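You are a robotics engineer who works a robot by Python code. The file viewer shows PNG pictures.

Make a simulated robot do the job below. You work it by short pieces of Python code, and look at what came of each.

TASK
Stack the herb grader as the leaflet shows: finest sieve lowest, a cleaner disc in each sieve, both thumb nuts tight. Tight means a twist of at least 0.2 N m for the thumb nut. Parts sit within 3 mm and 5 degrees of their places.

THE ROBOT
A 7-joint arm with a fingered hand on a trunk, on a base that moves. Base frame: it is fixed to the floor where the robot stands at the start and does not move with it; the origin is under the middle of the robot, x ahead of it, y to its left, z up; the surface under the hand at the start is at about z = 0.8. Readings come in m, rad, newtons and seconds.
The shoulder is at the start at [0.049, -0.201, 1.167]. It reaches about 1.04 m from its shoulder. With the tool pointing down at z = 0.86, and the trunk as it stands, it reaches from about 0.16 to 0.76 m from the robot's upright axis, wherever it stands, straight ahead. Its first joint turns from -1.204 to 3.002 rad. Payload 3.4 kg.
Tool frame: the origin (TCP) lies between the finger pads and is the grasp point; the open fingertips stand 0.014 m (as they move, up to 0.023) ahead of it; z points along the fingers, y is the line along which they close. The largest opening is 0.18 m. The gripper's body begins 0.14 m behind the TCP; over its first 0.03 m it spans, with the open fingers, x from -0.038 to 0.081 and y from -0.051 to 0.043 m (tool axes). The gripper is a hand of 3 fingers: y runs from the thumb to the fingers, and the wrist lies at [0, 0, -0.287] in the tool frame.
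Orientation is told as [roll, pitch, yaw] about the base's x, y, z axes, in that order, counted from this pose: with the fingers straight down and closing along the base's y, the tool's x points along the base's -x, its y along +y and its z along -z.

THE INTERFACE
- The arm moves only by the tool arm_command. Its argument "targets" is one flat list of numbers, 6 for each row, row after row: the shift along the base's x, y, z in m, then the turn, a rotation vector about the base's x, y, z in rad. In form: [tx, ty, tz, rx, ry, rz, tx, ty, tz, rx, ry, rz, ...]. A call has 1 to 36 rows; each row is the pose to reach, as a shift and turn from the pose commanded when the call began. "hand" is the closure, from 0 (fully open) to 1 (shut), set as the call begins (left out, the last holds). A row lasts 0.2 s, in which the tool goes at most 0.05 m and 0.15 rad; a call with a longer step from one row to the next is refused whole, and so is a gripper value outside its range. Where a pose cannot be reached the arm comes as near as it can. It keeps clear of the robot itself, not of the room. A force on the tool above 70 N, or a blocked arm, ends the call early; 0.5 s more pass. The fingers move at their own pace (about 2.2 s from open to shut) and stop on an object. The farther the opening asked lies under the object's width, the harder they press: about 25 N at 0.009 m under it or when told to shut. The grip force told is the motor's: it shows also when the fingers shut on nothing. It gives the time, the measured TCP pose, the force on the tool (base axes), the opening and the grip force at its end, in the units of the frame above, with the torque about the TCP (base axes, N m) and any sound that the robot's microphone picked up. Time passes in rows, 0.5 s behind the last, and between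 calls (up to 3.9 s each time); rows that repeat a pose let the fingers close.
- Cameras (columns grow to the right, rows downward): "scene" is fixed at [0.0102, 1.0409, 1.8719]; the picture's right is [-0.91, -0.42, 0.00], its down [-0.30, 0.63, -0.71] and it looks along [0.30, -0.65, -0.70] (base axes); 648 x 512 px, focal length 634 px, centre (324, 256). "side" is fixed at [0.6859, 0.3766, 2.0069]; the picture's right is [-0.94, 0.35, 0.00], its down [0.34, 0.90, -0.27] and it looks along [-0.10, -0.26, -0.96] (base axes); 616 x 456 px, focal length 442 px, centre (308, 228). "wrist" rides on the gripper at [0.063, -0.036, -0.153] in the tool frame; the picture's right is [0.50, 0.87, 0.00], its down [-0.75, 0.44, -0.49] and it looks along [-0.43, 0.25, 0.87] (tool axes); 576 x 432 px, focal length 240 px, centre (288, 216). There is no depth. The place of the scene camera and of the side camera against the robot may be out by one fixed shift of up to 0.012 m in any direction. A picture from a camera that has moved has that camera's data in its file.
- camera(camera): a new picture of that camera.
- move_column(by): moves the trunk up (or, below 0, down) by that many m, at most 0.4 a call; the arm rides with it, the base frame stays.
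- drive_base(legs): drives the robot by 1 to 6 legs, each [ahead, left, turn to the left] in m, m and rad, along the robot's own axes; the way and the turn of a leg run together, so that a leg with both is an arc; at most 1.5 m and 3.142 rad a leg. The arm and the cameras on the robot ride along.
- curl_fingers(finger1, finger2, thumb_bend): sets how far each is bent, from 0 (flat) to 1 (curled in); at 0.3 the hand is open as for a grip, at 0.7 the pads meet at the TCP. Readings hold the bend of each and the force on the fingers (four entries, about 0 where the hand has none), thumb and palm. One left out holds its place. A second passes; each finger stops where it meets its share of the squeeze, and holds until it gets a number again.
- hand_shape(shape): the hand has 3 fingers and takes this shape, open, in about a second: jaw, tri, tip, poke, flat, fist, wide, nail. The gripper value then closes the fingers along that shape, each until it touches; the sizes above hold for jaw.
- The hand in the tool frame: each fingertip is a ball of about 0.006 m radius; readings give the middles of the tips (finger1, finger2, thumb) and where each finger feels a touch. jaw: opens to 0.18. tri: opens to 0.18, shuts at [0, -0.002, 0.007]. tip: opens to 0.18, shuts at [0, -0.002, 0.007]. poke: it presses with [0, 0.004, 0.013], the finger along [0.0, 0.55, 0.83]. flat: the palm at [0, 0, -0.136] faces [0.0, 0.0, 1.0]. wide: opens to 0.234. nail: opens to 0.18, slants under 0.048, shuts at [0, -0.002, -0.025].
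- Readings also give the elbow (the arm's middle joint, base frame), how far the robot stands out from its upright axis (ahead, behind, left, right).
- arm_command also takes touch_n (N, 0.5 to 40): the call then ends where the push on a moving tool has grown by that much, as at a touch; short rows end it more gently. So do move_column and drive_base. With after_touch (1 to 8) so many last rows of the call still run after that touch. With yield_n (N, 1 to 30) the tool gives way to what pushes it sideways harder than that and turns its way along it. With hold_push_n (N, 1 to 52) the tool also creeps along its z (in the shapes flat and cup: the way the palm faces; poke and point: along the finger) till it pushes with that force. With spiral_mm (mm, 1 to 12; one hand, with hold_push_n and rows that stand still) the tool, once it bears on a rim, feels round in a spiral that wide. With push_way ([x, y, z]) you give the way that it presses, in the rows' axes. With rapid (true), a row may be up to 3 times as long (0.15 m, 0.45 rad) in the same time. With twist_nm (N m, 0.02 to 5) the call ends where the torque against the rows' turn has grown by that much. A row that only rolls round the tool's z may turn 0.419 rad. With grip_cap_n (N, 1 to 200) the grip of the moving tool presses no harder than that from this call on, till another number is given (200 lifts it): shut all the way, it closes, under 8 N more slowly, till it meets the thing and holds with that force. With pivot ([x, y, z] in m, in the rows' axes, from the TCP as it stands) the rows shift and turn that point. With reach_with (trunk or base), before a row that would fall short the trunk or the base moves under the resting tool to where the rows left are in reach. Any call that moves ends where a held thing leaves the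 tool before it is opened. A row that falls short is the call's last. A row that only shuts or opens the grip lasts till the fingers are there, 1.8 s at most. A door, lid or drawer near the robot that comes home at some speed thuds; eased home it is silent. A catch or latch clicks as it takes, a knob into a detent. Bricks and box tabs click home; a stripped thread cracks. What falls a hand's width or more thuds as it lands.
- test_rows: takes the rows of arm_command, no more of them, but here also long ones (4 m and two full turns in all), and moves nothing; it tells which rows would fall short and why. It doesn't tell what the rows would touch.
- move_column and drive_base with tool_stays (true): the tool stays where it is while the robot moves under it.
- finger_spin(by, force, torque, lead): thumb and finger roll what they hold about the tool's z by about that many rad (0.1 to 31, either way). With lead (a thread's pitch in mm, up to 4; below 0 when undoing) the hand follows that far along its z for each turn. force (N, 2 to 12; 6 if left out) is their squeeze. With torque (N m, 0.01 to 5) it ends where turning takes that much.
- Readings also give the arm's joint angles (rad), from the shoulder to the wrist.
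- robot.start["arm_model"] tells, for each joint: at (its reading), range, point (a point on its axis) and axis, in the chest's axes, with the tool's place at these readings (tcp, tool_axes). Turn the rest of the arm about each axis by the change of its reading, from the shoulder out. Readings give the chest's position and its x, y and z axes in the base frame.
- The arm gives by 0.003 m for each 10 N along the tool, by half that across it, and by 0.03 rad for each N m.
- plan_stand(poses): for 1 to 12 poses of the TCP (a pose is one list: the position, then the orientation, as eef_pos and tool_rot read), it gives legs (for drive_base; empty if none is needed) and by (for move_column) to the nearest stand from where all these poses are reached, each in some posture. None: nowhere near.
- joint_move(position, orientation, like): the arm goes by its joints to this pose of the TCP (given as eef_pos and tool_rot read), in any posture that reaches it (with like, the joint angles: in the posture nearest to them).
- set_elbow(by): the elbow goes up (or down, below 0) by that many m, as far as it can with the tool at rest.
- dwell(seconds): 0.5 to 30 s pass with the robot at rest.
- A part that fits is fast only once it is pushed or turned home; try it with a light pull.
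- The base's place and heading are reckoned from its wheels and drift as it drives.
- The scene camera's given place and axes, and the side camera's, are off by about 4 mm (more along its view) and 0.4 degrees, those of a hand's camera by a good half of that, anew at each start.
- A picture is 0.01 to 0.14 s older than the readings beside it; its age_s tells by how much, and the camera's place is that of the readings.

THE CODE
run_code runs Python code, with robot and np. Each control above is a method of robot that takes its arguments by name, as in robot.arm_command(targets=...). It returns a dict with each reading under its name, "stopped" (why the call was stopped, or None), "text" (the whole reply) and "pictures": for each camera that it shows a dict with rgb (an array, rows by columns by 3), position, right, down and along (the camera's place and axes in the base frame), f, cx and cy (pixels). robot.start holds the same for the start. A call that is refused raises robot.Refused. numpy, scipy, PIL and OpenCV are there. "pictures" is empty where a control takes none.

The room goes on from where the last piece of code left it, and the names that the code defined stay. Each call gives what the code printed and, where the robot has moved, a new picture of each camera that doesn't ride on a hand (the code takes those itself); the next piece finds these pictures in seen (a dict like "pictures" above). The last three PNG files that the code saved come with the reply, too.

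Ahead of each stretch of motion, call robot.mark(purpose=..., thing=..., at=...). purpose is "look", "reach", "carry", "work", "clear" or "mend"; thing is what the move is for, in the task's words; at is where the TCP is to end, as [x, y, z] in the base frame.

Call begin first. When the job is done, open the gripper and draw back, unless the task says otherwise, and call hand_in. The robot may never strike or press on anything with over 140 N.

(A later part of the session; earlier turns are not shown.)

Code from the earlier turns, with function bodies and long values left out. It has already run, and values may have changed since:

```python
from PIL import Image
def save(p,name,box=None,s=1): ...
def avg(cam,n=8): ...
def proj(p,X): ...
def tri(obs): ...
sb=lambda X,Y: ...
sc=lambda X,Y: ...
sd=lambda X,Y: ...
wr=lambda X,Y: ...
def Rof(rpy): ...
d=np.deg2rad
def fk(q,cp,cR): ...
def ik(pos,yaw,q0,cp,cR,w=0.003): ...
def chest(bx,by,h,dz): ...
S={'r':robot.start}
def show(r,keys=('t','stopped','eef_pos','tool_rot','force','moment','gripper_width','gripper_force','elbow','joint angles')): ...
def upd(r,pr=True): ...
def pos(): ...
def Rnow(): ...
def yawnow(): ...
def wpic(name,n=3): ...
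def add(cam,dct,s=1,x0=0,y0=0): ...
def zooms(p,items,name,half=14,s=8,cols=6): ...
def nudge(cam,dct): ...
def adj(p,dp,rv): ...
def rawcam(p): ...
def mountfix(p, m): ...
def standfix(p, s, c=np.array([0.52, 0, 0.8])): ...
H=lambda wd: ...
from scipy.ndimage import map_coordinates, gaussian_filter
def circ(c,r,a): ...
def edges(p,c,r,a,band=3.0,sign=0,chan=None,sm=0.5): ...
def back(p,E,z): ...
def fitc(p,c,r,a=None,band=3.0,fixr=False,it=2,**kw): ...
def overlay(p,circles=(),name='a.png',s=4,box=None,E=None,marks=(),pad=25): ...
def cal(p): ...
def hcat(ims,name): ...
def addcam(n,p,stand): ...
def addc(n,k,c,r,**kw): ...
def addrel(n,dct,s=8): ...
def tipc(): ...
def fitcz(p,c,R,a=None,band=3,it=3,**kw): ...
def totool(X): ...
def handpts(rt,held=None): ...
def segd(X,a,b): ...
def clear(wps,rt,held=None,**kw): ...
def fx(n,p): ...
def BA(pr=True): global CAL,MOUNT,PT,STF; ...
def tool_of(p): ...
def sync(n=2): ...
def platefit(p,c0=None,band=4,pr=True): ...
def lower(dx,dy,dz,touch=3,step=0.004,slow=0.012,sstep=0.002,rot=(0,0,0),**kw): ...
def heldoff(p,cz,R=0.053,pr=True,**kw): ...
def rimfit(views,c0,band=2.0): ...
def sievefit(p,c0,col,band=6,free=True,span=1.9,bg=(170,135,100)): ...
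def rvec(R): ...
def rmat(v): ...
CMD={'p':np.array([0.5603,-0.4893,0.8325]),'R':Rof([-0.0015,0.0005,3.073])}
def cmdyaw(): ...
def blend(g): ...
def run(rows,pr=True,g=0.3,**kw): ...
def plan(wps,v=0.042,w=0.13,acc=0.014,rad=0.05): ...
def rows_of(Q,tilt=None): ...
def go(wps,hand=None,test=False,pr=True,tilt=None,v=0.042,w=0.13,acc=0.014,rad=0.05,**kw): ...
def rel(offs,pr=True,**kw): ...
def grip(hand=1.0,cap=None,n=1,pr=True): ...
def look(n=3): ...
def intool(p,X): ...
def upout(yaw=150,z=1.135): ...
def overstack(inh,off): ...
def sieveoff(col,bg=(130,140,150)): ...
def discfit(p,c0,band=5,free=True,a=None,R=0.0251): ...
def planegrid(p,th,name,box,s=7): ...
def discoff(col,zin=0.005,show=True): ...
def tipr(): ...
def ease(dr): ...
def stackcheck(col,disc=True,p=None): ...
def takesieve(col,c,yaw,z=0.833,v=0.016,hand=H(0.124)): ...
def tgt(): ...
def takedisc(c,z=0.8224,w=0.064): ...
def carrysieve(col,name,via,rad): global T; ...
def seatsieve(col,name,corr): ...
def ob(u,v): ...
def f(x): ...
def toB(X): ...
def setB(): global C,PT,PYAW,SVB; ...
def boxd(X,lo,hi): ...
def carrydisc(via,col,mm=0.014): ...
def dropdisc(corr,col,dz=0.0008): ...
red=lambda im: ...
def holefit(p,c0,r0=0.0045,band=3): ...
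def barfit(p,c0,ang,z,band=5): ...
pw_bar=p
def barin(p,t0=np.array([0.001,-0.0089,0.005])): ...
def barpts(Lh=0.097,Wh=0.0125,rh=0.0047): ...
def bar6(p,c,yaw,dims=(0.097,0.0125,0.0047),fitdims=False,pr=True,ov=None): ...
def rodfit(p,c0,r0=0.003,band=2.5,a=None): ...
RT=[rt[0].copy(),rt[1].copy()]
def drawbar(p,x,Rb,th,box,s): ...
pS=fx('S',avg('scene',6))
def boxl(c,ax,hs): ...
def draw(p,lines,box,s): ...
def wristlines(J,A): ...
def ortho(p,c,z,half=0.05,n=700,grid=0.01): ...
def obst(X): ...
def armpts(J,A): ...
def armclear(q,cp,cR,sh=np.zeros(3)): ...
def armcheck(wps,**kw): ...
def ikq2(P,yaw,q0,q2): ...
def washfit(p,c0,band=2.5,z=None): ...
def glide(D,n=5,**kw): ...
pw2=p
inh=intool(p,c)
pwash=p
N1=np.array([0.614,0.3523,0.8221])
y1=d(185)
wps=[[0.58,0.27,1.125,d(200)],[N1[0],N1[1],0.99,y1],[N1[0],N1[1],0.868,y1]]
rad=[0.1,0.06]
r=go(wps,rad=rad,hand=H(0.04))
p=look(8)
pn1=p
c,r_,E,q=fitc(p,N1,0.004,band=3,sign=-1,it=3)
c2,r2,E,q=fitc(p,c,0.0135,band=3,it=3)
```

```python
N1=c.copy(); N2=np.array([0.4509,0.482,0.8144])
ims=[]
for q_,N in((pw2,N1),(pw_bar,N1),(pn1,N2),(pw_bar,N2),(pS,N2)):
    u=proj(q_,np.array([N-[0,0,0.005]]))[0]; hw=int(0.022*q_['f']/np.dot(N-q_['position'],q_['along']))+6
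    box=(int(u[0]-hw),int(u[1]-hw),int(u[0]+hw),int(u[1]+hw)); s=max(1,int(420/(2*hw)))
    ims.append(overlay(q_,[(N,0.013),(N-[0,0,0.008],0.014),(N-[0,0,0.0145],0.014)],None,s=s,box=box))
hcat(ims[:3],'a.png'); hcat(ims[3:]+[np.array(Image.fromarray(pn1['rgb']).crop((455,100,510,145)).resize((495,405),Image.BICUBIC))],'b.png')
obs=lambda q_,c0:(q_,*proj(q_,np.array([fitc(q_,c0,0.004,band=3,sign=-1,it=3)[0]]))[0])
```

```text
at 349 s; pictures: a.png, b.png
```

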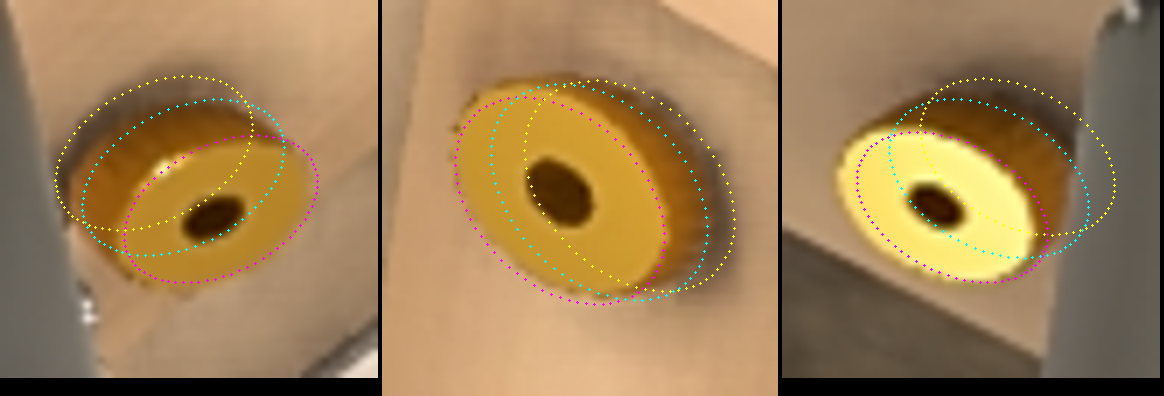

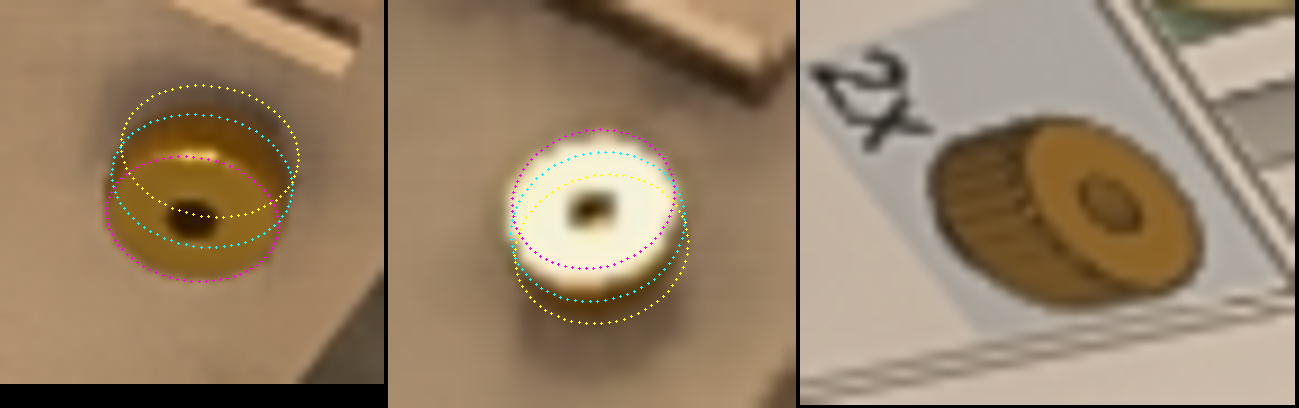

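```python
r=lower(0.0011,0.0002,CMD['p'][2]-0.8243,touch=2.0,step=0.005,slow=0.004,sstep=0.002); print(r['finger forces'],r.get('touch'))
assert pos()[2]<0.827
r=grip(1.0,8,n=4); print(r.get('touch'))
p=look(8); c,r_,E,q=fitc(p,N1,0.004,band=3,sign=-1,it=3); inh=intool(p,c); print('bore',c,r_,q,inh)
c2,r2,E,q=fitc(p,c,0.013,band=2,it=3); print('head',c2,r2,q)
overlay(p,[(c,r_),(c2,r2),(c2-[0,0,0.009],0.014)],'a.png',s=12,pad=14)
```

```text
t 350.8 stop None pos [0.6148 0.3536 0.8238] rot [0.001, -0.003, -3.055] err [ 0.   1.5 -0.5] [-2.  3.  0.] F [-0.4, 0.7, 0.2]  M [0.0, 0.01, 0.04] w 0.039 gf 0.1 elbow [0.447, 0.0536, 1.2183] q [0.988, 0.316, -1.351, 1.059, -2.08, 1.326, -0.672]
[0.0, 0.0, 0.1, 0.0, 0.0, 0.1] None
t 352.6 stop None pos [0.6148 0.3536 0.8236] rot [0.001, -0.001, -3.057] err [ 0.   1.  -0.6] [-1. -0. -2.] F [0.2, 0.8, 0.7] [-0.12, 0.05, 0.4] M [0.03, 0.03, -0.04] w 0.0229 gf 5.6 elbow [0.447, 0.0536, 1.2183] q [0.986, 0.316, -1.351, 1.059, -2.08, 1.326, -0.67]
tips [[0.0163, 0.0102, 0.0064], [-0.0151, 0.0094, 0.0073], [0.0005, -0.0159, 0.0069]] [4.9, 4.8, 0.1, 0.0, 5.2, 0.1] centre [0.0008 0.0017 0.0069 0.0177]
[[0.0118, 0.0083, 0.0071], [-0.0106, 0.006, 0.0067], [0.0005, -0.0123, 0.0073]]
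bore [0.6149 0.3516 0.8221] 0.004190940655485984 1.0 [0.     0.0014 0.0014]
head [0.6149 0.3516 0.8221] 0.013012511112010931 1.0
at 353 s; pictures: scene, side, a.png
```

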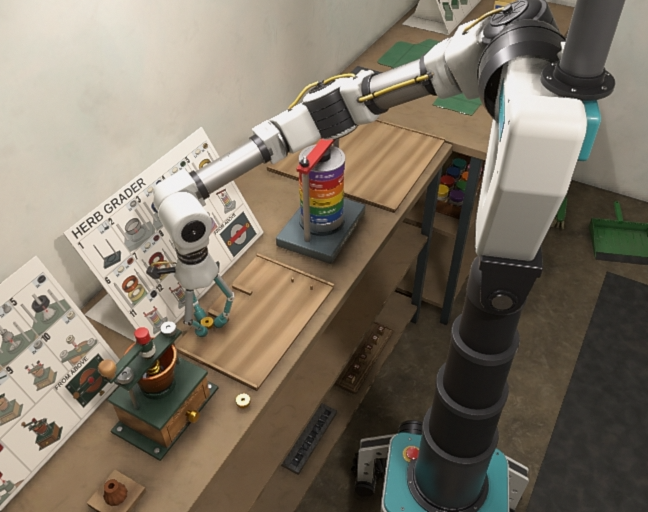

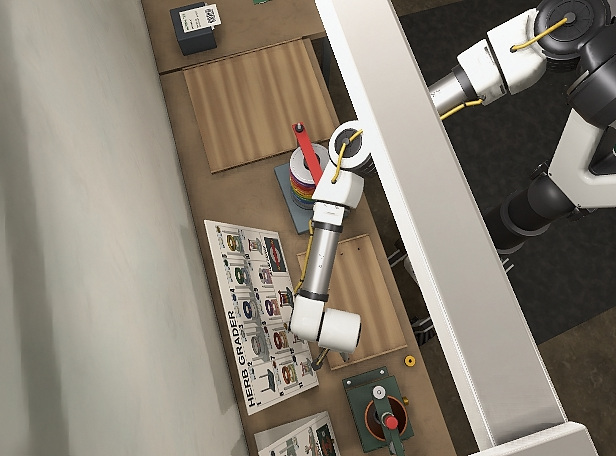

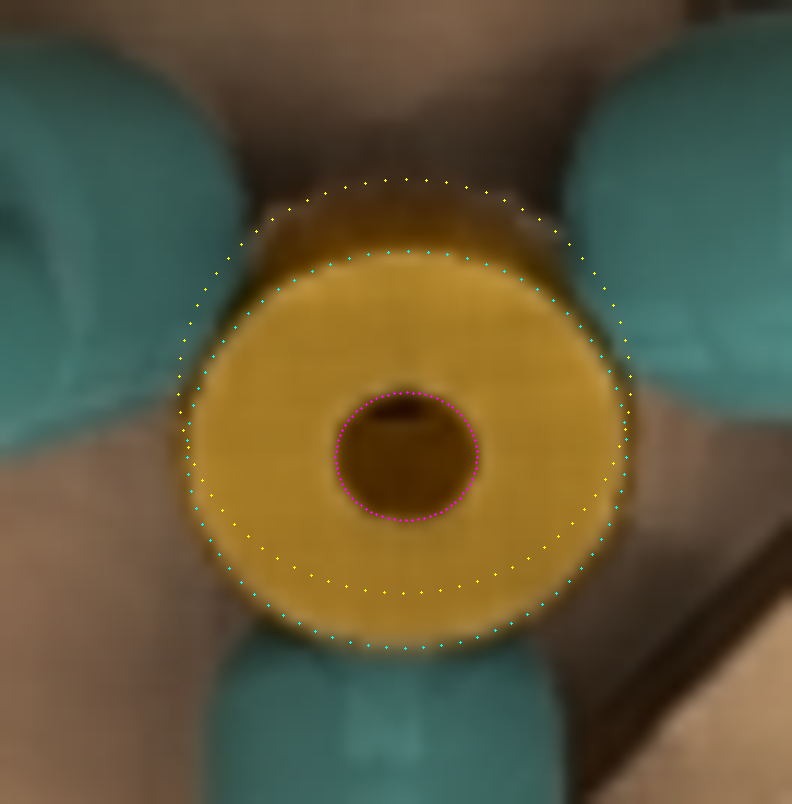

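```python
T=RT[1][:2]-(Rof([0,0,y1])@inh)[:2]-[0.0007,0.0]
P0=CMD['p']; wps=[[P0[0],P0[1],0.86,y1],[0.585,0.27,1.135,y1],[T[0],T[1],1.135,y1]]; rad=[0.02,0.13]
m=clear(wps,0.02,rad=rad,v=0.04,acc=0.010); armcheck(wps,rad=rad); assert m>0.012 and go(wps,test=True,rad=rad,v=0.04,acc=0.010)
robot.mark(purpose='carry',thing='thumb nut',at=[float(T[0]),float(T[1]),1.089])
r=go(wps,rad=rad,v=0.04,acc=0.010); print(r['finger forces'],r.get('touch'),r['fingertips'])
def nutin(p,inh):
    c,r_,E,q=fitc(p,p['tp']+p['tR']@inh,0.004,band=2.5,sign=-1,it=3); c2,r2,E,q2=fitc(p,c,0.013,band=2,it=3)
    print('nut',c,round(r_,4),round(q,2),c2,round(r2,4),round(q2,2),intool(p,c),intool(p,c2)); return c2
p=look(8); c=nutin(p,inh); inh=intool(p,c)
c2,r2,q2=rodfit(p,np.r_[RT[1][:2],1.0748],band=3); print('rod',c2,r2,q2,'diff',c2-c)
overlay(p,[(c,0.013),(c2,0.003),(c-[0,0,0.009],0.014),(np.r_[c2[:2],1.0615],0.01)],'a.png',s=9,pad=22)
```

```text
18 rows {'rod2top': (0.045, [0.53, 0.06, 1.14]), 'leaflet': (0.031, [0.61, 0.35, 0.82]), 'mill': (0.046, [0.61, 0.35, 0.83])}
arm {} last q [ 1.18  1.27 -1.1   1.96 -1.64  1.71 -0.75] elbow [ 0.3365 -0.2551  1.3736] 0.0
18 every row is in reach
t 357.0 stop None pos [0.529  0.0429 1.1339] rot [0.001, -0.001, -3.057] err [ 2.7 -0.4 -1.1] [-1.  1. -3.] F [0.1, 0.8, -0.4]  M [-0.01, -0.01, 0.01] w 0.023 gf 7.9 elbow [0.3384, -0.2464, 1.3772] q [1.169, 1.265, -1.07, 1.998, -1.642, 1.728, -0.719]
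[7.7, 6.5, 0.1, 0.1, 7.6, 0.1] [[0.0116, 0.0078, 0.0064], [-0.0116, 0.0059, 0.0073], [-0.0005, -0.0125, 0.0067]] [[0.0159, 0.0091, 0.0064], [-0.0146, 0.0088, 0.0077], [0.0005, -0.0159, 0.0069]]
nut [0.5296 0.0417 1.1326] 0.0043 0.92 [0.5299 0.0415 1.1326] 0.0134 0.77 [0.0003 0.0013 0.0014] [0.0006 0.0015 0.0014]
rod [0.5279 0.0416 1.0748] 0.002852791253268586 0.75 diff [-0.002   0.0001 -0.0578]
at 357 s; pictures: scene, side, a.png
```

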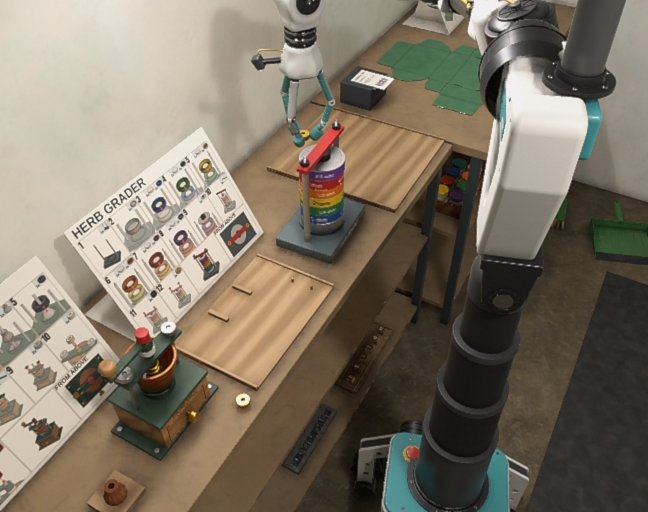

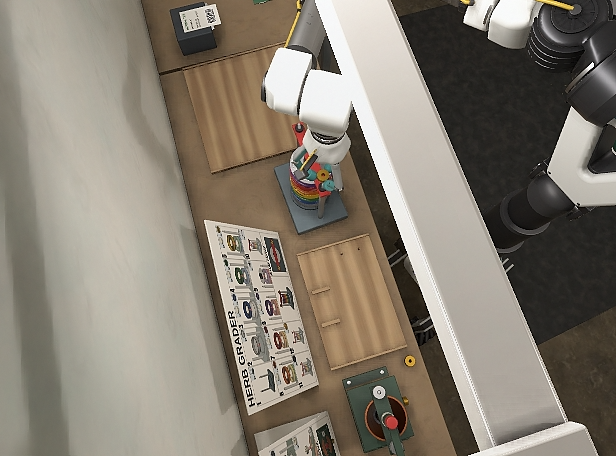

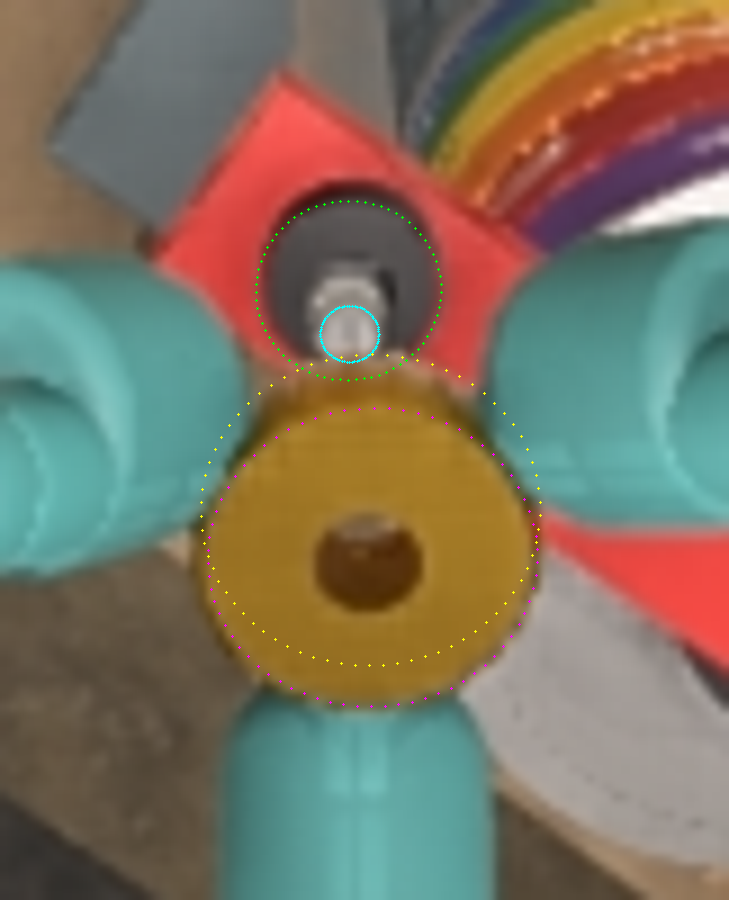

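```python
inh=np.array([0.0003,0.0013,0.0014])
def wref(p,c0,span=55):
    v=p['position'][:2]-c0[:2]; a0=np.rad2deg(np.arctan2(v[1],v[0]))
    c,r_,E,q=fitc(p,np.r_[c0[:2],1.0535],0.0098,a=np.linspace(a0-span,a0+span,40),band=3,sign=-1,fixr=True,it=3,chan=lambda im:im[...,0]); return c,E,q
w0,E,q=wref(p,c2,70); OFFW=c2[:2]-w0[:2]; print('washer',w0,q,'rod-washer',OFFW)
r=glide([-0.0003,0.0,-0.039],6)
p=look(8); c=p['tp']+p['tR']@inh; nutin(p,inh)
w1_,E,q=wref(p,c,55); print('washer',w1_,q,'rod - nut',w1_[:2]+OFFW-c[:2],'nut bottom',c[2]-0.0145)
overlay(p,[(c,0.013),(w1_,0.0098),(np.r_[c[:2],1.0535],0.0098)],'a.png',s=10,pad=16,E=E)
```

```text
washer [0.5282 0.0413 1.0535] 1.0 rod-washer [-0.0003  0.0003]
t 358.7 stop None pos [0.525  0.0411 1.0957] rot [0.001, -0.001, -3.057] err [-1.8 -2.1  0. ] [-1.  1. -2.] F [0.7, -0.6, -0.7]  M [0.03, 0.02, 0.04] w 0.0231 gf 8.3 elbow [0.3313, -0.2528, 1.3652] q [1.101, 1.276, -1.1, 2.005, -1.695, 1.646, -0.724]
nut [0.5262 0.042  1.0948] 0.0042 0.97 [0.5262 0.0422 1.0948] 0.0134 0.57 [0.     0.0013 0.0014] [0.0001 0.0011 0.0014]
washer [0.5275 0.0424 1.0535] 0.925 rod - nut [0.0007 0.0007] nut bottom 1.0803433701681864
at 359 s; pictures: scene, side, a.png
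```

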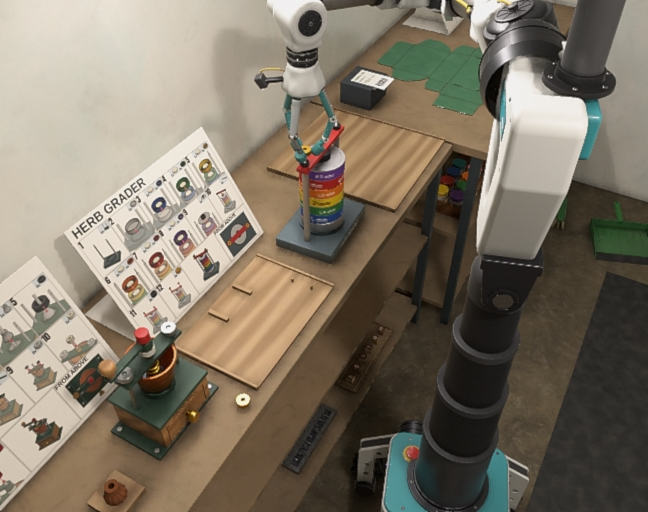

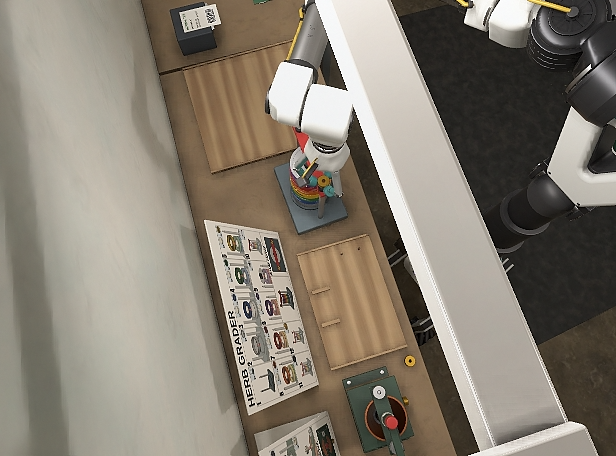

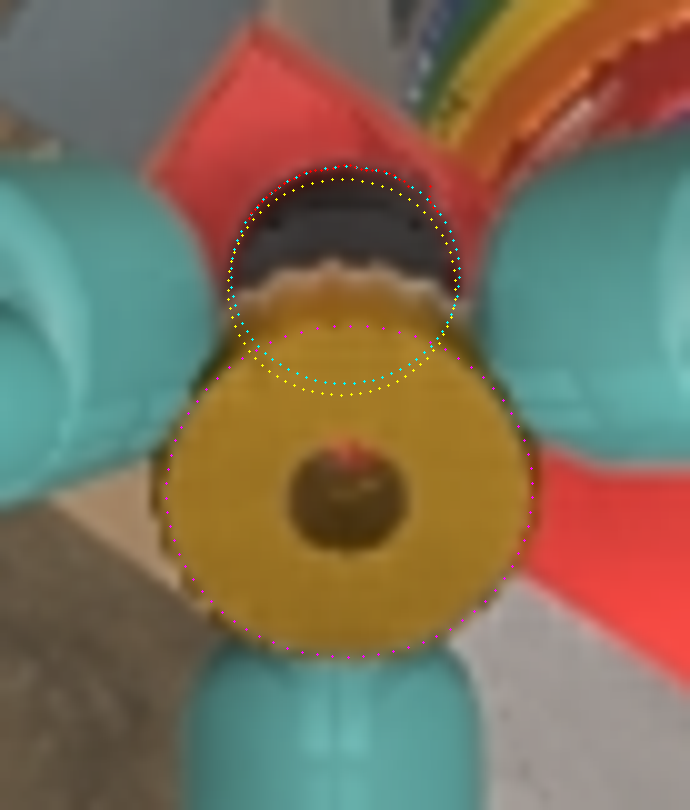

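```python
r=lower(0.0,-0.0002,CMD['p'][2]-1.080,touch=3,step=0.002,slow=0.012,sstep=0.0015)
print(r['finger forces'],r.get('touch'),r['fingertips'])
p=look(8); c=nutin(p,inh)
w1_,E,q=wref(p,c,45); print('washer',w1_,q,'rod - nut',w1_[:2]+OFFW-c[:2],'nut bottom',c[2]-0.0145)
overlay(p,[(c,0.013),(w1_,0.0098),(np.r_[c[:2],1.0535],0.0098)],'a.png',s=10,pad=16,E=E)
```

```text
t 361.3 stop stopped in row 10: the force on the tool changed by as much  pos [0.5265 0.0421 1.0838] rot [0.001, -0.001, -3.057] err [ 0.2 -0.2  0. ] [-1.  0. -1.] F [0.1, -0.2, 0.1]  M [-0.02, -0.03, 0.03] w 0.0231 gf 7.9 elbow [0.331, -0.2529, 1.3626] q [1.08, 1.272, -1.108, 1.998, -1.714, 1.623, -0.726]
[7.9, 7.3, 0.0, 0.0, 7.5, 0.0] [[0.0119, 0.007, 0.0068], [-0.0118, 0.006, 0.007], [0.0003, -0.0129, 0.0073]] [[0.0147, 0.0086, 0.0073], [-0.0145, 0.0089, 0.0069], [0.0005, -0.0159, 0.0069]]
nut [0.5247 0.0419 1.0816] 0.0042 1.0 [0.5246 0.0423 1.0816] 0.0134 0.78 [-0.0001  0.0013  0.0014] [-0.0001  0.0009  0.0014]
washer [0.5257 0.0421 1.0535] 0.825 rod - nut [0.0008 0.    ] nut bottom 1.0671476102761994
at 361 s; pictures: scene, side, a.png
```

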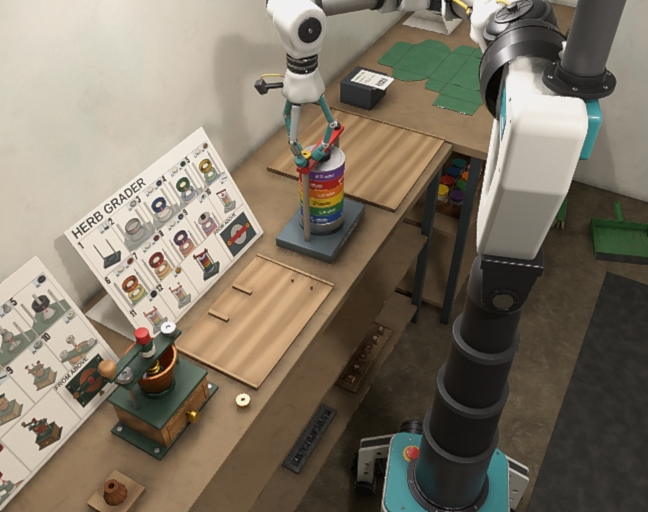

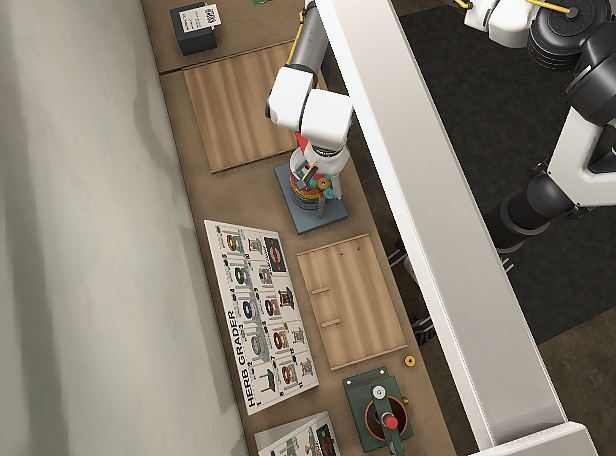

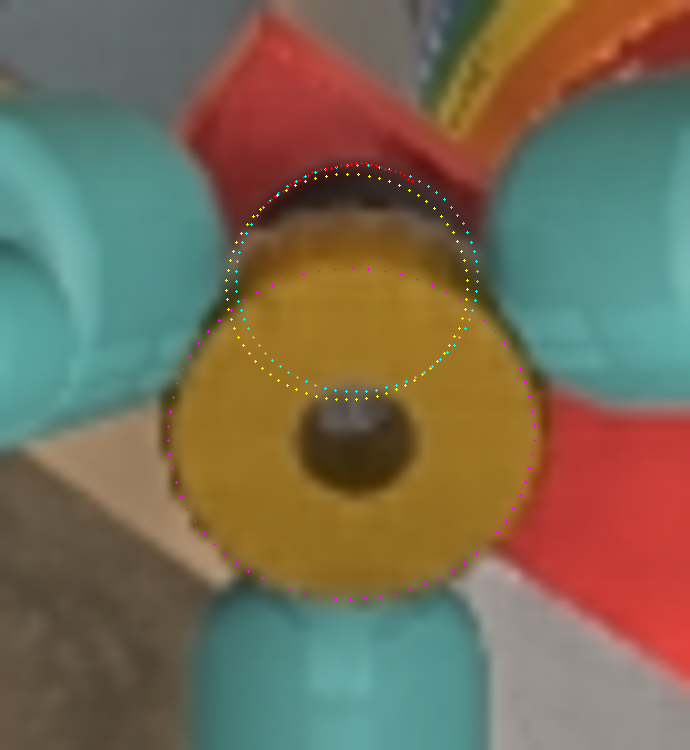

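```python
robot.mark(purpose='work',thing='thumb nut',at=[0.5265,0.0421,1.0775])
r=upd(robot.finger_spin(by=12.6,force=6,torque=0.25,lead=1.5),False); print(r['text']); blend(1)
p=look(8); pn=p
c,r_,E,q=fitc(p,np.r_[c[:2],1.079],0.004,band=3,sign=-1,it=3); print('bore',c,r_,q)
c2,r2,E,q=fitc(p,c,0.0134,band=3,it=3); print('head',c2,r2,q)
w1_,E,q=wref(p,c,45); print('washer',w1_,q)
overlay(p,[(c2,r2),(w1_,0.0098)],'a.png',s=10,pad=20,E=E)
pS=fx('S',avg('scene',8)); save(pS,'b.png',box=(280,110,355,185),s=10)
```

```text
t: 401.2
eef_pos: [0.5264, 0.0422, 1.0805]
tool_rot: [-0.001, -0.014, 0.057]
force: [-0.8, 0.2, 0.1]
mean force: [0.04, 0.07, -0.09]
moment: [-0.01, 0.02, 0.0]
gripper_width: 0.0318
gripper_force: 0.1
shape: tip
bend: [0.63, 0.63, 0.63]
finger forces: [0.0, 0.0, 0.0, 0.1, 0.0, 0.0]
fingertips: [[0.0186, 0.0115, 0.0086], [-0.0189, 0.0108, 0.0083], [0.0005, -0.0219, 0.0067]]
joint angles: [0.717, 1.19, -0.661, 2.012, -1.815, 1.763, 2.414]
elbow: [0.3248, -0.243, 1.3122]
trunk travel left (down, up): [-0.523, 0.019]
robot x, y, heading: [0.0546, 0.2591, 0.242]
stands out: [0.499, 0.275, 0.263, 0.647]
chest position: [0.0639, 0.2445, 1.4167]
chest axes: [[0.9711, 0.2384, -0.006], [-0.2383, 0.9711, 0.0098], [0.0081, -0.0081, 0.9999]]
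fingers rolled: 12.601
strokes: 5
bore [0.526  0.0413 1.079 ] 0.004290299091820349 0.7666666666666667
head [0.5262 0.0414 1.079 ] 0.013287527404242013 0.9583333333333334
washer [0.5255 0.0411 1.0535] 0.675
at 401 s; pictures: scene, side, a.png, b.png
```

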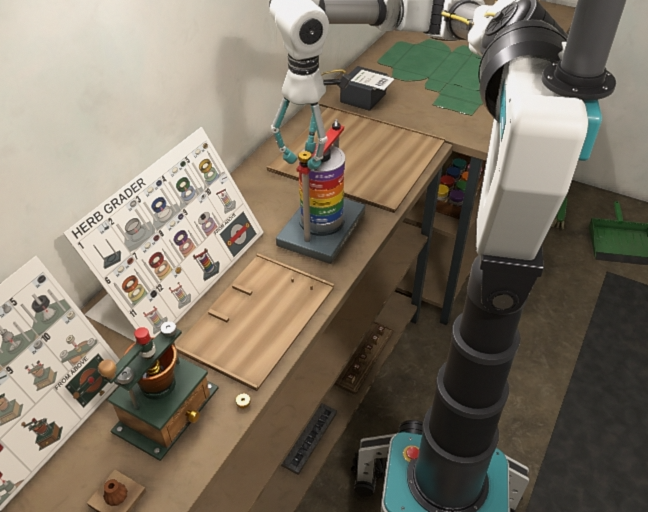

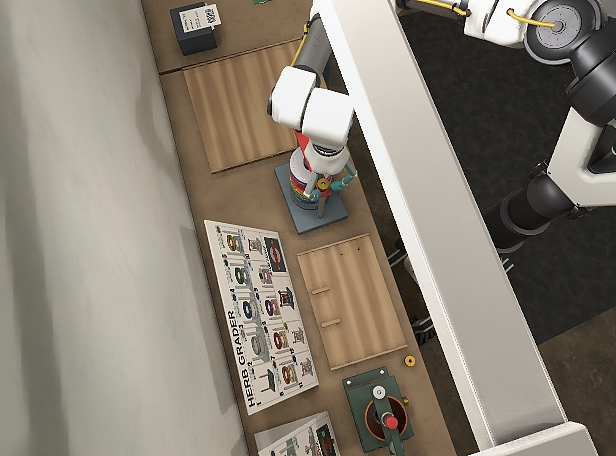

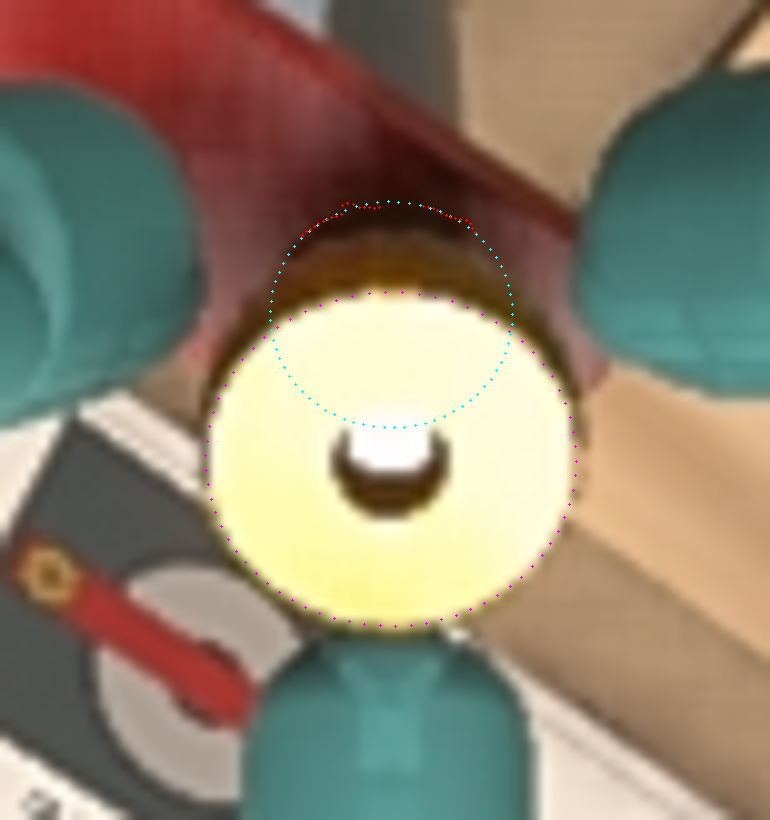

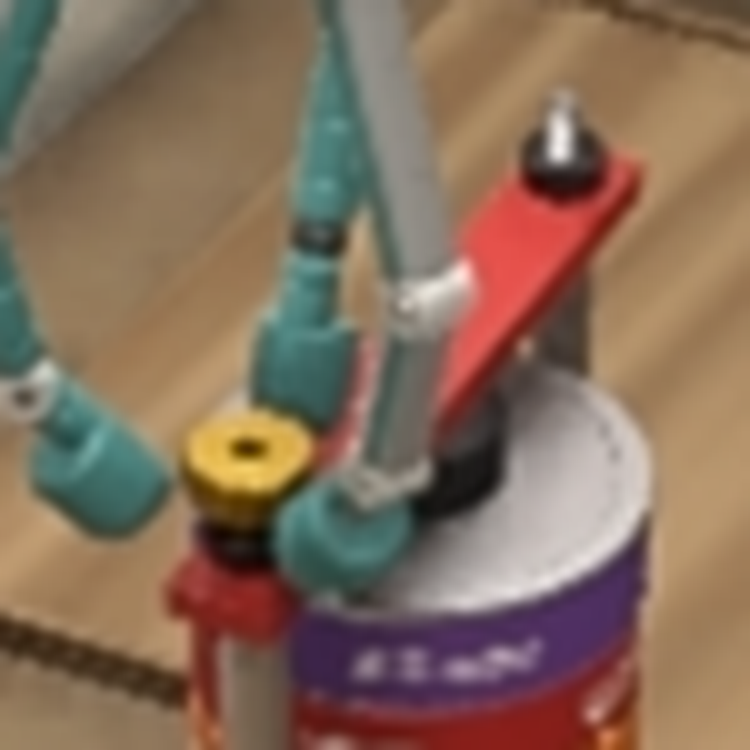

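```python
def nutpose(p,z=None,pr=True):
    c0=p['tp']+p['tR']@np.array([0,0,0.0014]) if z is None else np.r_[p['tp'][:2],z]
    c,r_,E,q=fitc(p,c0,0.0133,band=4,it=3,sign=1,chan=lambda im:0.5*(im[...,0]+im[...,1]))
    if pr: print('nut',c,round(r_,5),round(q,2),'tool',intool(p,c))
    return c,r_
def ramp(tot,mx=0.40,acc=0.2):
    for n in range(1,40):
        k=np.arange(n); st=np.minimum(mx,np.minimum((k+1)*acc,(n-k)*acc))
        if st.sum()>=abs(tot): break
    return np.cumsum(st)*tot/st.sum()
def roll(tot,dz=0.0,dxy=(0,0),pre=0,mx=0.40,acc=0.2,**kw):
    a=ramp(tot,mx,acc); rows=[[0]*6]*pre+[[dxy[0]*t/tot,dxy[1]*t/tot,dz*t/tot,0,0,t] for t in a]
    return run(rows,**kw)
cn,_=nutpose(pn,1.0794); print(pn['tp'],pos(),CMD['p'])
dxy=cn[:2]-pn['tp'][:2]; print(dxy)
try:
    r=roll(4.8,dz=0.0,dxy=(0,0),hand=H(0.036))
    print(r['text'])
    p=look(6); cn2,_=nutpose(p,1.0794); print(cn2[:2]-p['tp'][:2])
except robot.Refused as e: print('refused',e)
```

```text
nut [0.526  0.0413 1.0794] 0.01327 0.96 tool [-0.0007  0.0004  0.0026]
[0.5253 0.0409 1.082 ] [0.5264 0.0422 1.0805] [0.5264 0.0422 1.0805]
[0.0007 0.0004]
t 404.3 stop None pos [0.528  0.0419 1.0815] rot [0.0, -0.011, -1.429] err [ 1.6 -0.3  1. ] [ 3. -1. -3.] F [0.3, 0.1, 0.5]  M [0.02, -0.01, -0.01] w 0.0354 gf 0.2 elbow [0.3324, -0.248, 1.331] q [0.878, 1.223, -0.86, 1.998, -1.772, 1.716, -2.365]
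t: 404.3
eef_pos: [0.528, 0.0419, 1.0815]
tool_rot: [0.0, -0.011, -1.429]
force: [0.3, 0.1, 0.5]
moment: [0.02, -0.01, -0.01]
gripper_width: 0.0354
gripper_force: 0.2
shape: tip
bend: [0.62, 0.62, 0.62]
finger forces: [0.0, 0.1, 0.0, 0.0, 0.0, 0.0]
fingertips: [[0.0202, 0.0119, 0.0081], [-0.021, 0.0119, 0.008], [-0.0002, -0.0252, 0.0069]]
joint angles: [0.878, 1.223, -0.86, 1.998, -1.772, 1.716, -2.365]
elbow: [0.3324, -0.248, 1.331]
joints allow a turn about the tool's z of: [5.411, -0.524]
trunk travel left (down, up): [-0.523, 0.019]
robot x, y, heading: [0.0546, 0.2591, 0.242]
stands out: [0.504, 0.275, 0.263, 0.649]
chest position: [0.064, 0.2445, 1.4167]
chest axes: [[0.9711, 0.2384, -0.006], [-0.2383, 0.9711, 0.0098], [0.0082, -0.0081, 0.9999]]
nut [0.526  0.0423 1.0794] 0.01315 0.95 tool [-0.0008 -0.      0.0009]
[ 0.0001 -0.0008]
at 404 s; pictures: scene, side
```

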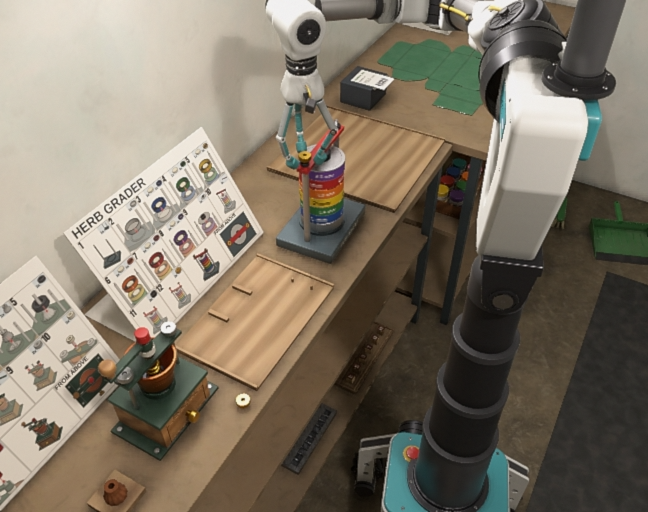

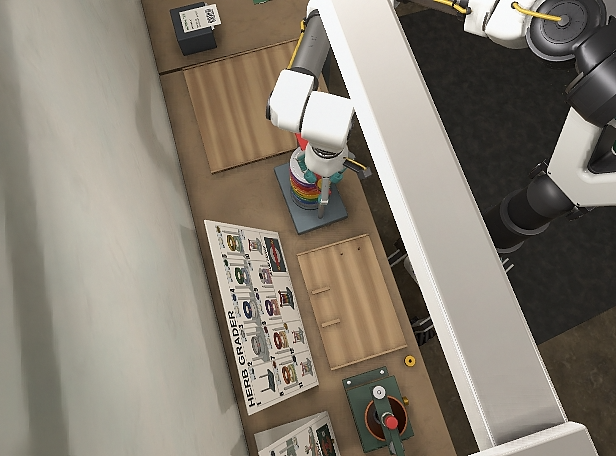

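```python
def mini(r): print('   ',r['stopped'],'| ff',r['finger forces'],'M',r['moment'],'F',r['force'],'q7',r['joint angles'][6])
try:
    r=roll(-4.9,dz=-0.0012,pre=2,hand=1.0,grip_cap_n=8,twist_nm=0.15); mini(r)
except robot.Refused as e:
    print('refused',e)
p=look(6); cn2,_=nutpose(p); overlay(p,[(cn2,0.0133)],'a.png',s=10,pad=16)
```

```text
t 408.8 stop None pos [0.5269 0.041  1.0805] rot [-0.002, -0.016, -0.048] err [ 0.  -1.1  0.9] [-1. -3. -4.] F [-3.1, 0.9, 0.1]  M [0.02, 0.03, 0.0] w 0.0233 gf 8.6 elbow [0.3209, -0.2441, 1.3116] q [0.707, 1.185, -0.649, 2.012, -1.82, 1.77, 2.517]
    None | ff [8.6, 7.5, 0.1, 0.1, 7.1, 0.0] M [0.02, 0.03, 0.0] F [-3.1, 0.9, 0.1] q7 2.517
nut [0.5268 0.0408 1.0794] 0.01322 0.99 tool [-0.0007  0.0004  0.0014]
at 409 s; pictures: scene, side, a.png
```

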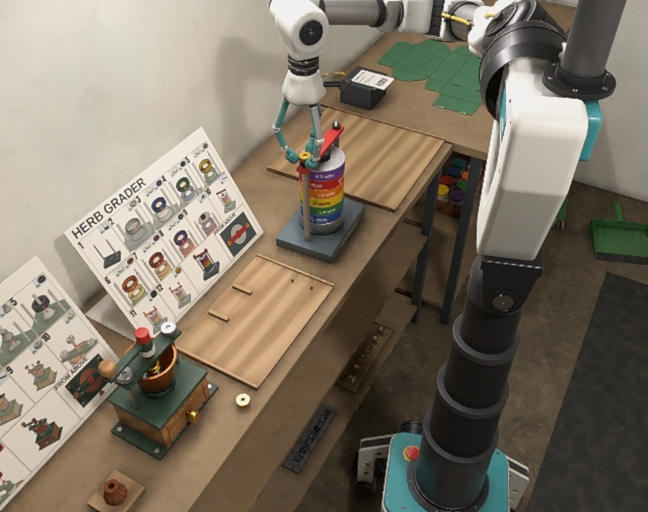

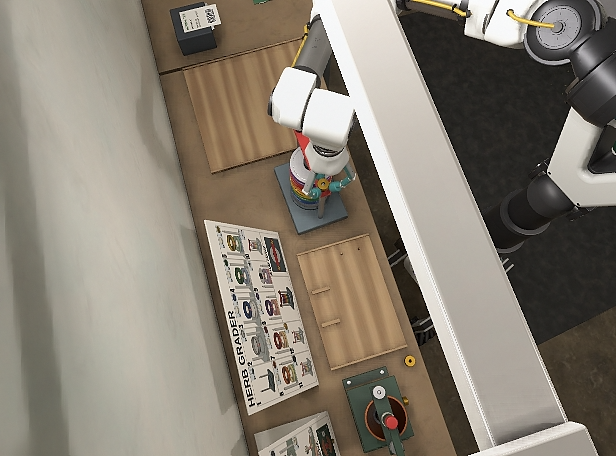

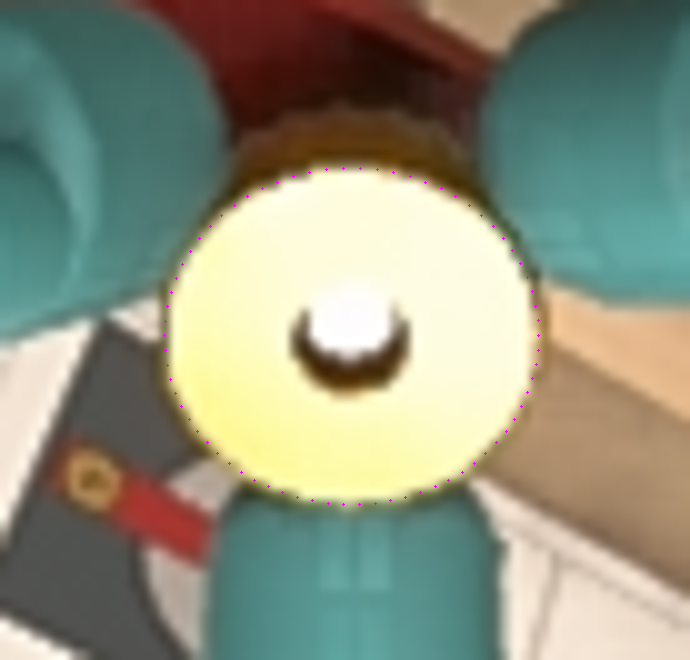

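```python
def gap(p):
    c,r_=nutpose(p,pr=False); im=p['rgb'].astype(float)[...,2]
    u=proj(p,np.array([c]))[0]; vv=np.arange(-7,8,0.1); g=map_coordinates(p['rgb'].astype(float)[...,0],[u[1]+vv-.5,np.full_like(vv,u[0]-.5)],order=3)
    lo=g<(g.max()+g.min())/2; return round(float(lo.sum()*0.1),1),c,r_
def stroke(tot=4.9,dz=-0.0013,tw=0.15,cap=8):
    q7=S['r']['joint angles'][6]; back=q7+2.4
    r=roll(back,pre=1,hand=H(0.036),pr=False)
    r=roll(-tot,dz=dz,pre=2,hand=1.0,grip_cap_n=cap,twist_nm=tw); mini(r)
    p=look(6); g,c,r_=gap(p); print('gap px',g,'nut tool',intool(p,c),round(r_,5)); return r,p,c
print(gap(pn)[0],gap(p)[0])
for k in range(2):
    r,p,c=stroke()
    if r['stopped']: break
overlay(p,[(c,0.0133)],'a.png',s=10,pad=16)
pS=fx('S',avg('scene',8)); save(pS,'b.png',box=(280,110,355,185),s=10)
```

```text
4.6 3.2
t 417.7 stop None pos [0.5266 0.042  1.0793] rot [0.005, -0.013, -0.033] err [-0.4  0.4  0.5] [ 7.  0. -5.] F [-1.8, -0.7, 0.0]  M [-0.02, 0.04, 0.02] w 0.0228 gf 8.3 elbow [0.3228, -0.2423, 1.3102] q [0.698, 1.185, -0.646, 2.009, -1.822, 1.763, 2.496]
    None | ff [8.1, 7.0, 0.0, 0.1, 6.9, 0.0] M [-0.02, 0.04, 0.02] F [-1.8, -0.7, 0.0] q7 2.496
gap px 2.6 nut tool [-0.0004  0.0003  0.0014] 0.01327
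t 426.4 stop stopped in row 16: the torque grew by the amount asked; the  pos [0.5256 0.0405 1.0775] rot [-0.001, -0.009, 0.082] err [0. 0. 0.] [0. 0. 0.] F [-3.0, -0.1, 0.6]  M [-0.04, 0.0, 0.19] w 0.0237 gf 7.7 elbow [0.3234, -0.2436, 1.3063] q [0.703, 1.187, -0.656, 2.011, -1.82, 1.765, 2.386]
    stopped in row 16: the torque grew by the amount asked; the commanded pose is now the measured one | ff [8.1, 10.6, 0.0, 0.1, 6.6, 0.0] M [-0.04, 0.0, 0.19] F [-3.0, -0.1, 0.6] q7 2.386
gap px 2.5 nut tool [-0.0026  0.0007  0.0014] 0.01331
at 426 s; pictures: scene, side, a.png, b.png
```

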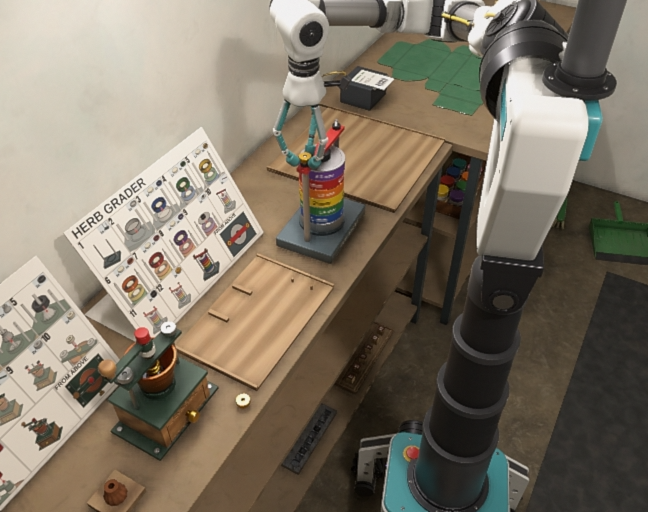

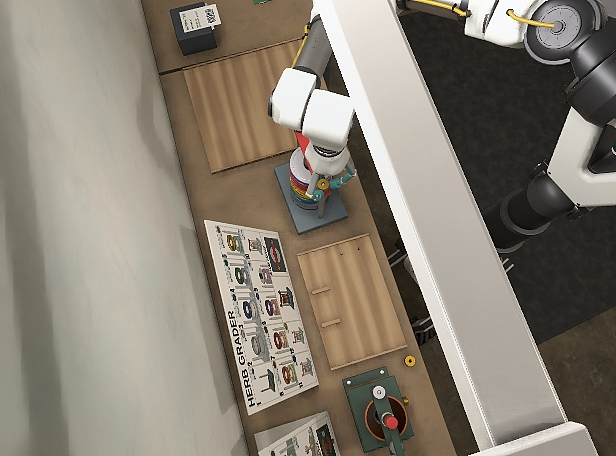

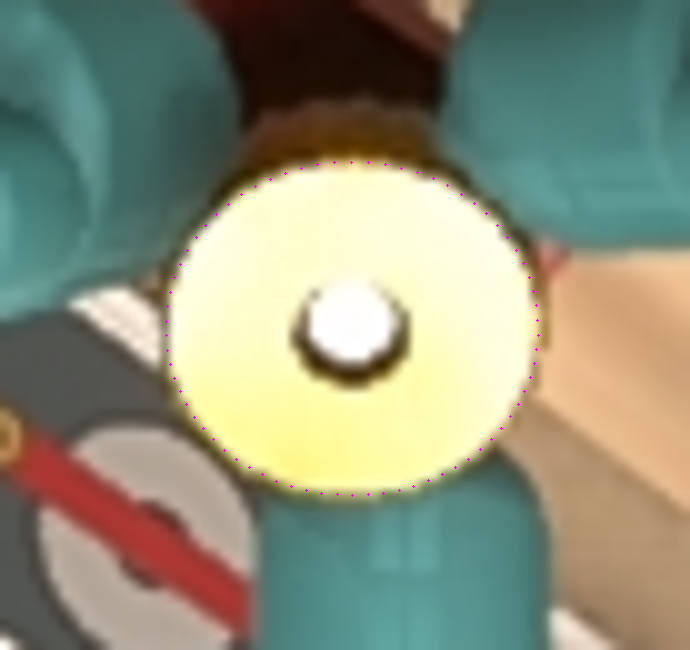

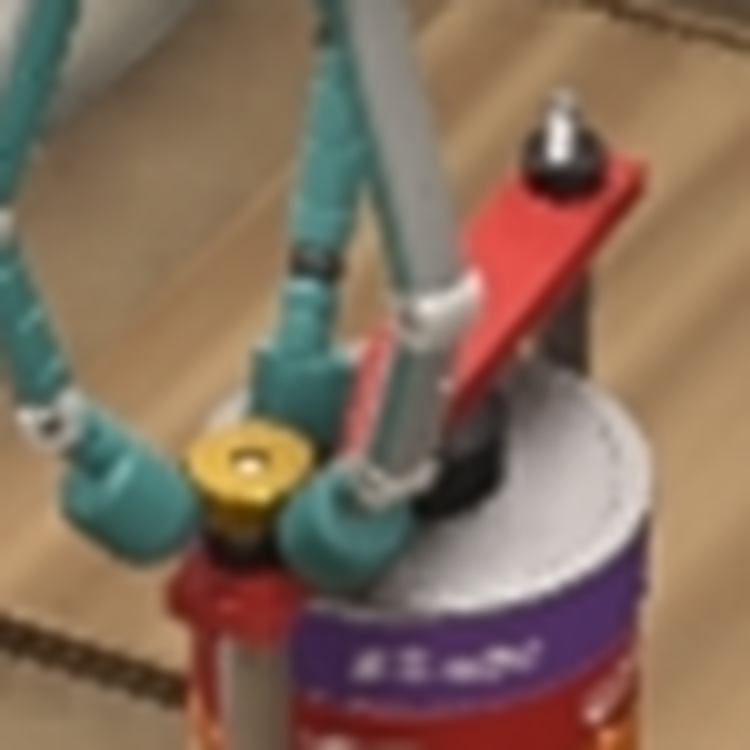

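```python
print(S['r']['fingertips'])
rows=[[0]*6]*2+[[0,0,0,0,0,-t] for t in np.arange(0.04,0.45,0.04)]
r=run(rows,hand=1.0,grip_cap_n=16,twist_nm=0.13); mini(r); print(r['fingertips'],r.get('touch'),r['gripper_force'])
p=look(6); g,c,r_=gap(p); print(g,intool(p,c)); overlay(p,[(c,0.0133)],'a.png',s=8,pad=26)
```

```text
[[0.0151, 0.0052, 0.0063], [-0.0141, 0.012, 0.0065], [0.0004, -0.0173, 0.0053]]
t 430.2 stop None pos [0.5292 0.0378 1.0795] rot [-0.004, -0.017, -0.364] err [ 3.6 -2.7  2. ] [-6. -6. -6.] F [5.5, -9.7, 1.9]  M [-0.13, -0.1, 0.06] w 0.0122 gf 15.8 elbow [0.3253, -0.2401, 1.305] q [0.693, 1.169, -0.628, 2.011, -1.84, 1.794, 2.829]
    None | ff [10.2, 0.0, 0.0, 0.1, 22.9, 0.0] M [-0.13, -0.1, 0.06] F [5.5, -9.7, 1.9] q7 2.829
[[-0.0131, 0.0127, -0.0013], [-0.004, -0.0116, 0.0014], [0.0, -0.0125, 0.0055]] [[-0.005, 0.0131, 0.0009], None, [0.0008, -0.0101, 0.0059]] 15.8
5.9 [0.0004 0.005  0.0014]
at 430 s; pictures: scene, side, a.png
```

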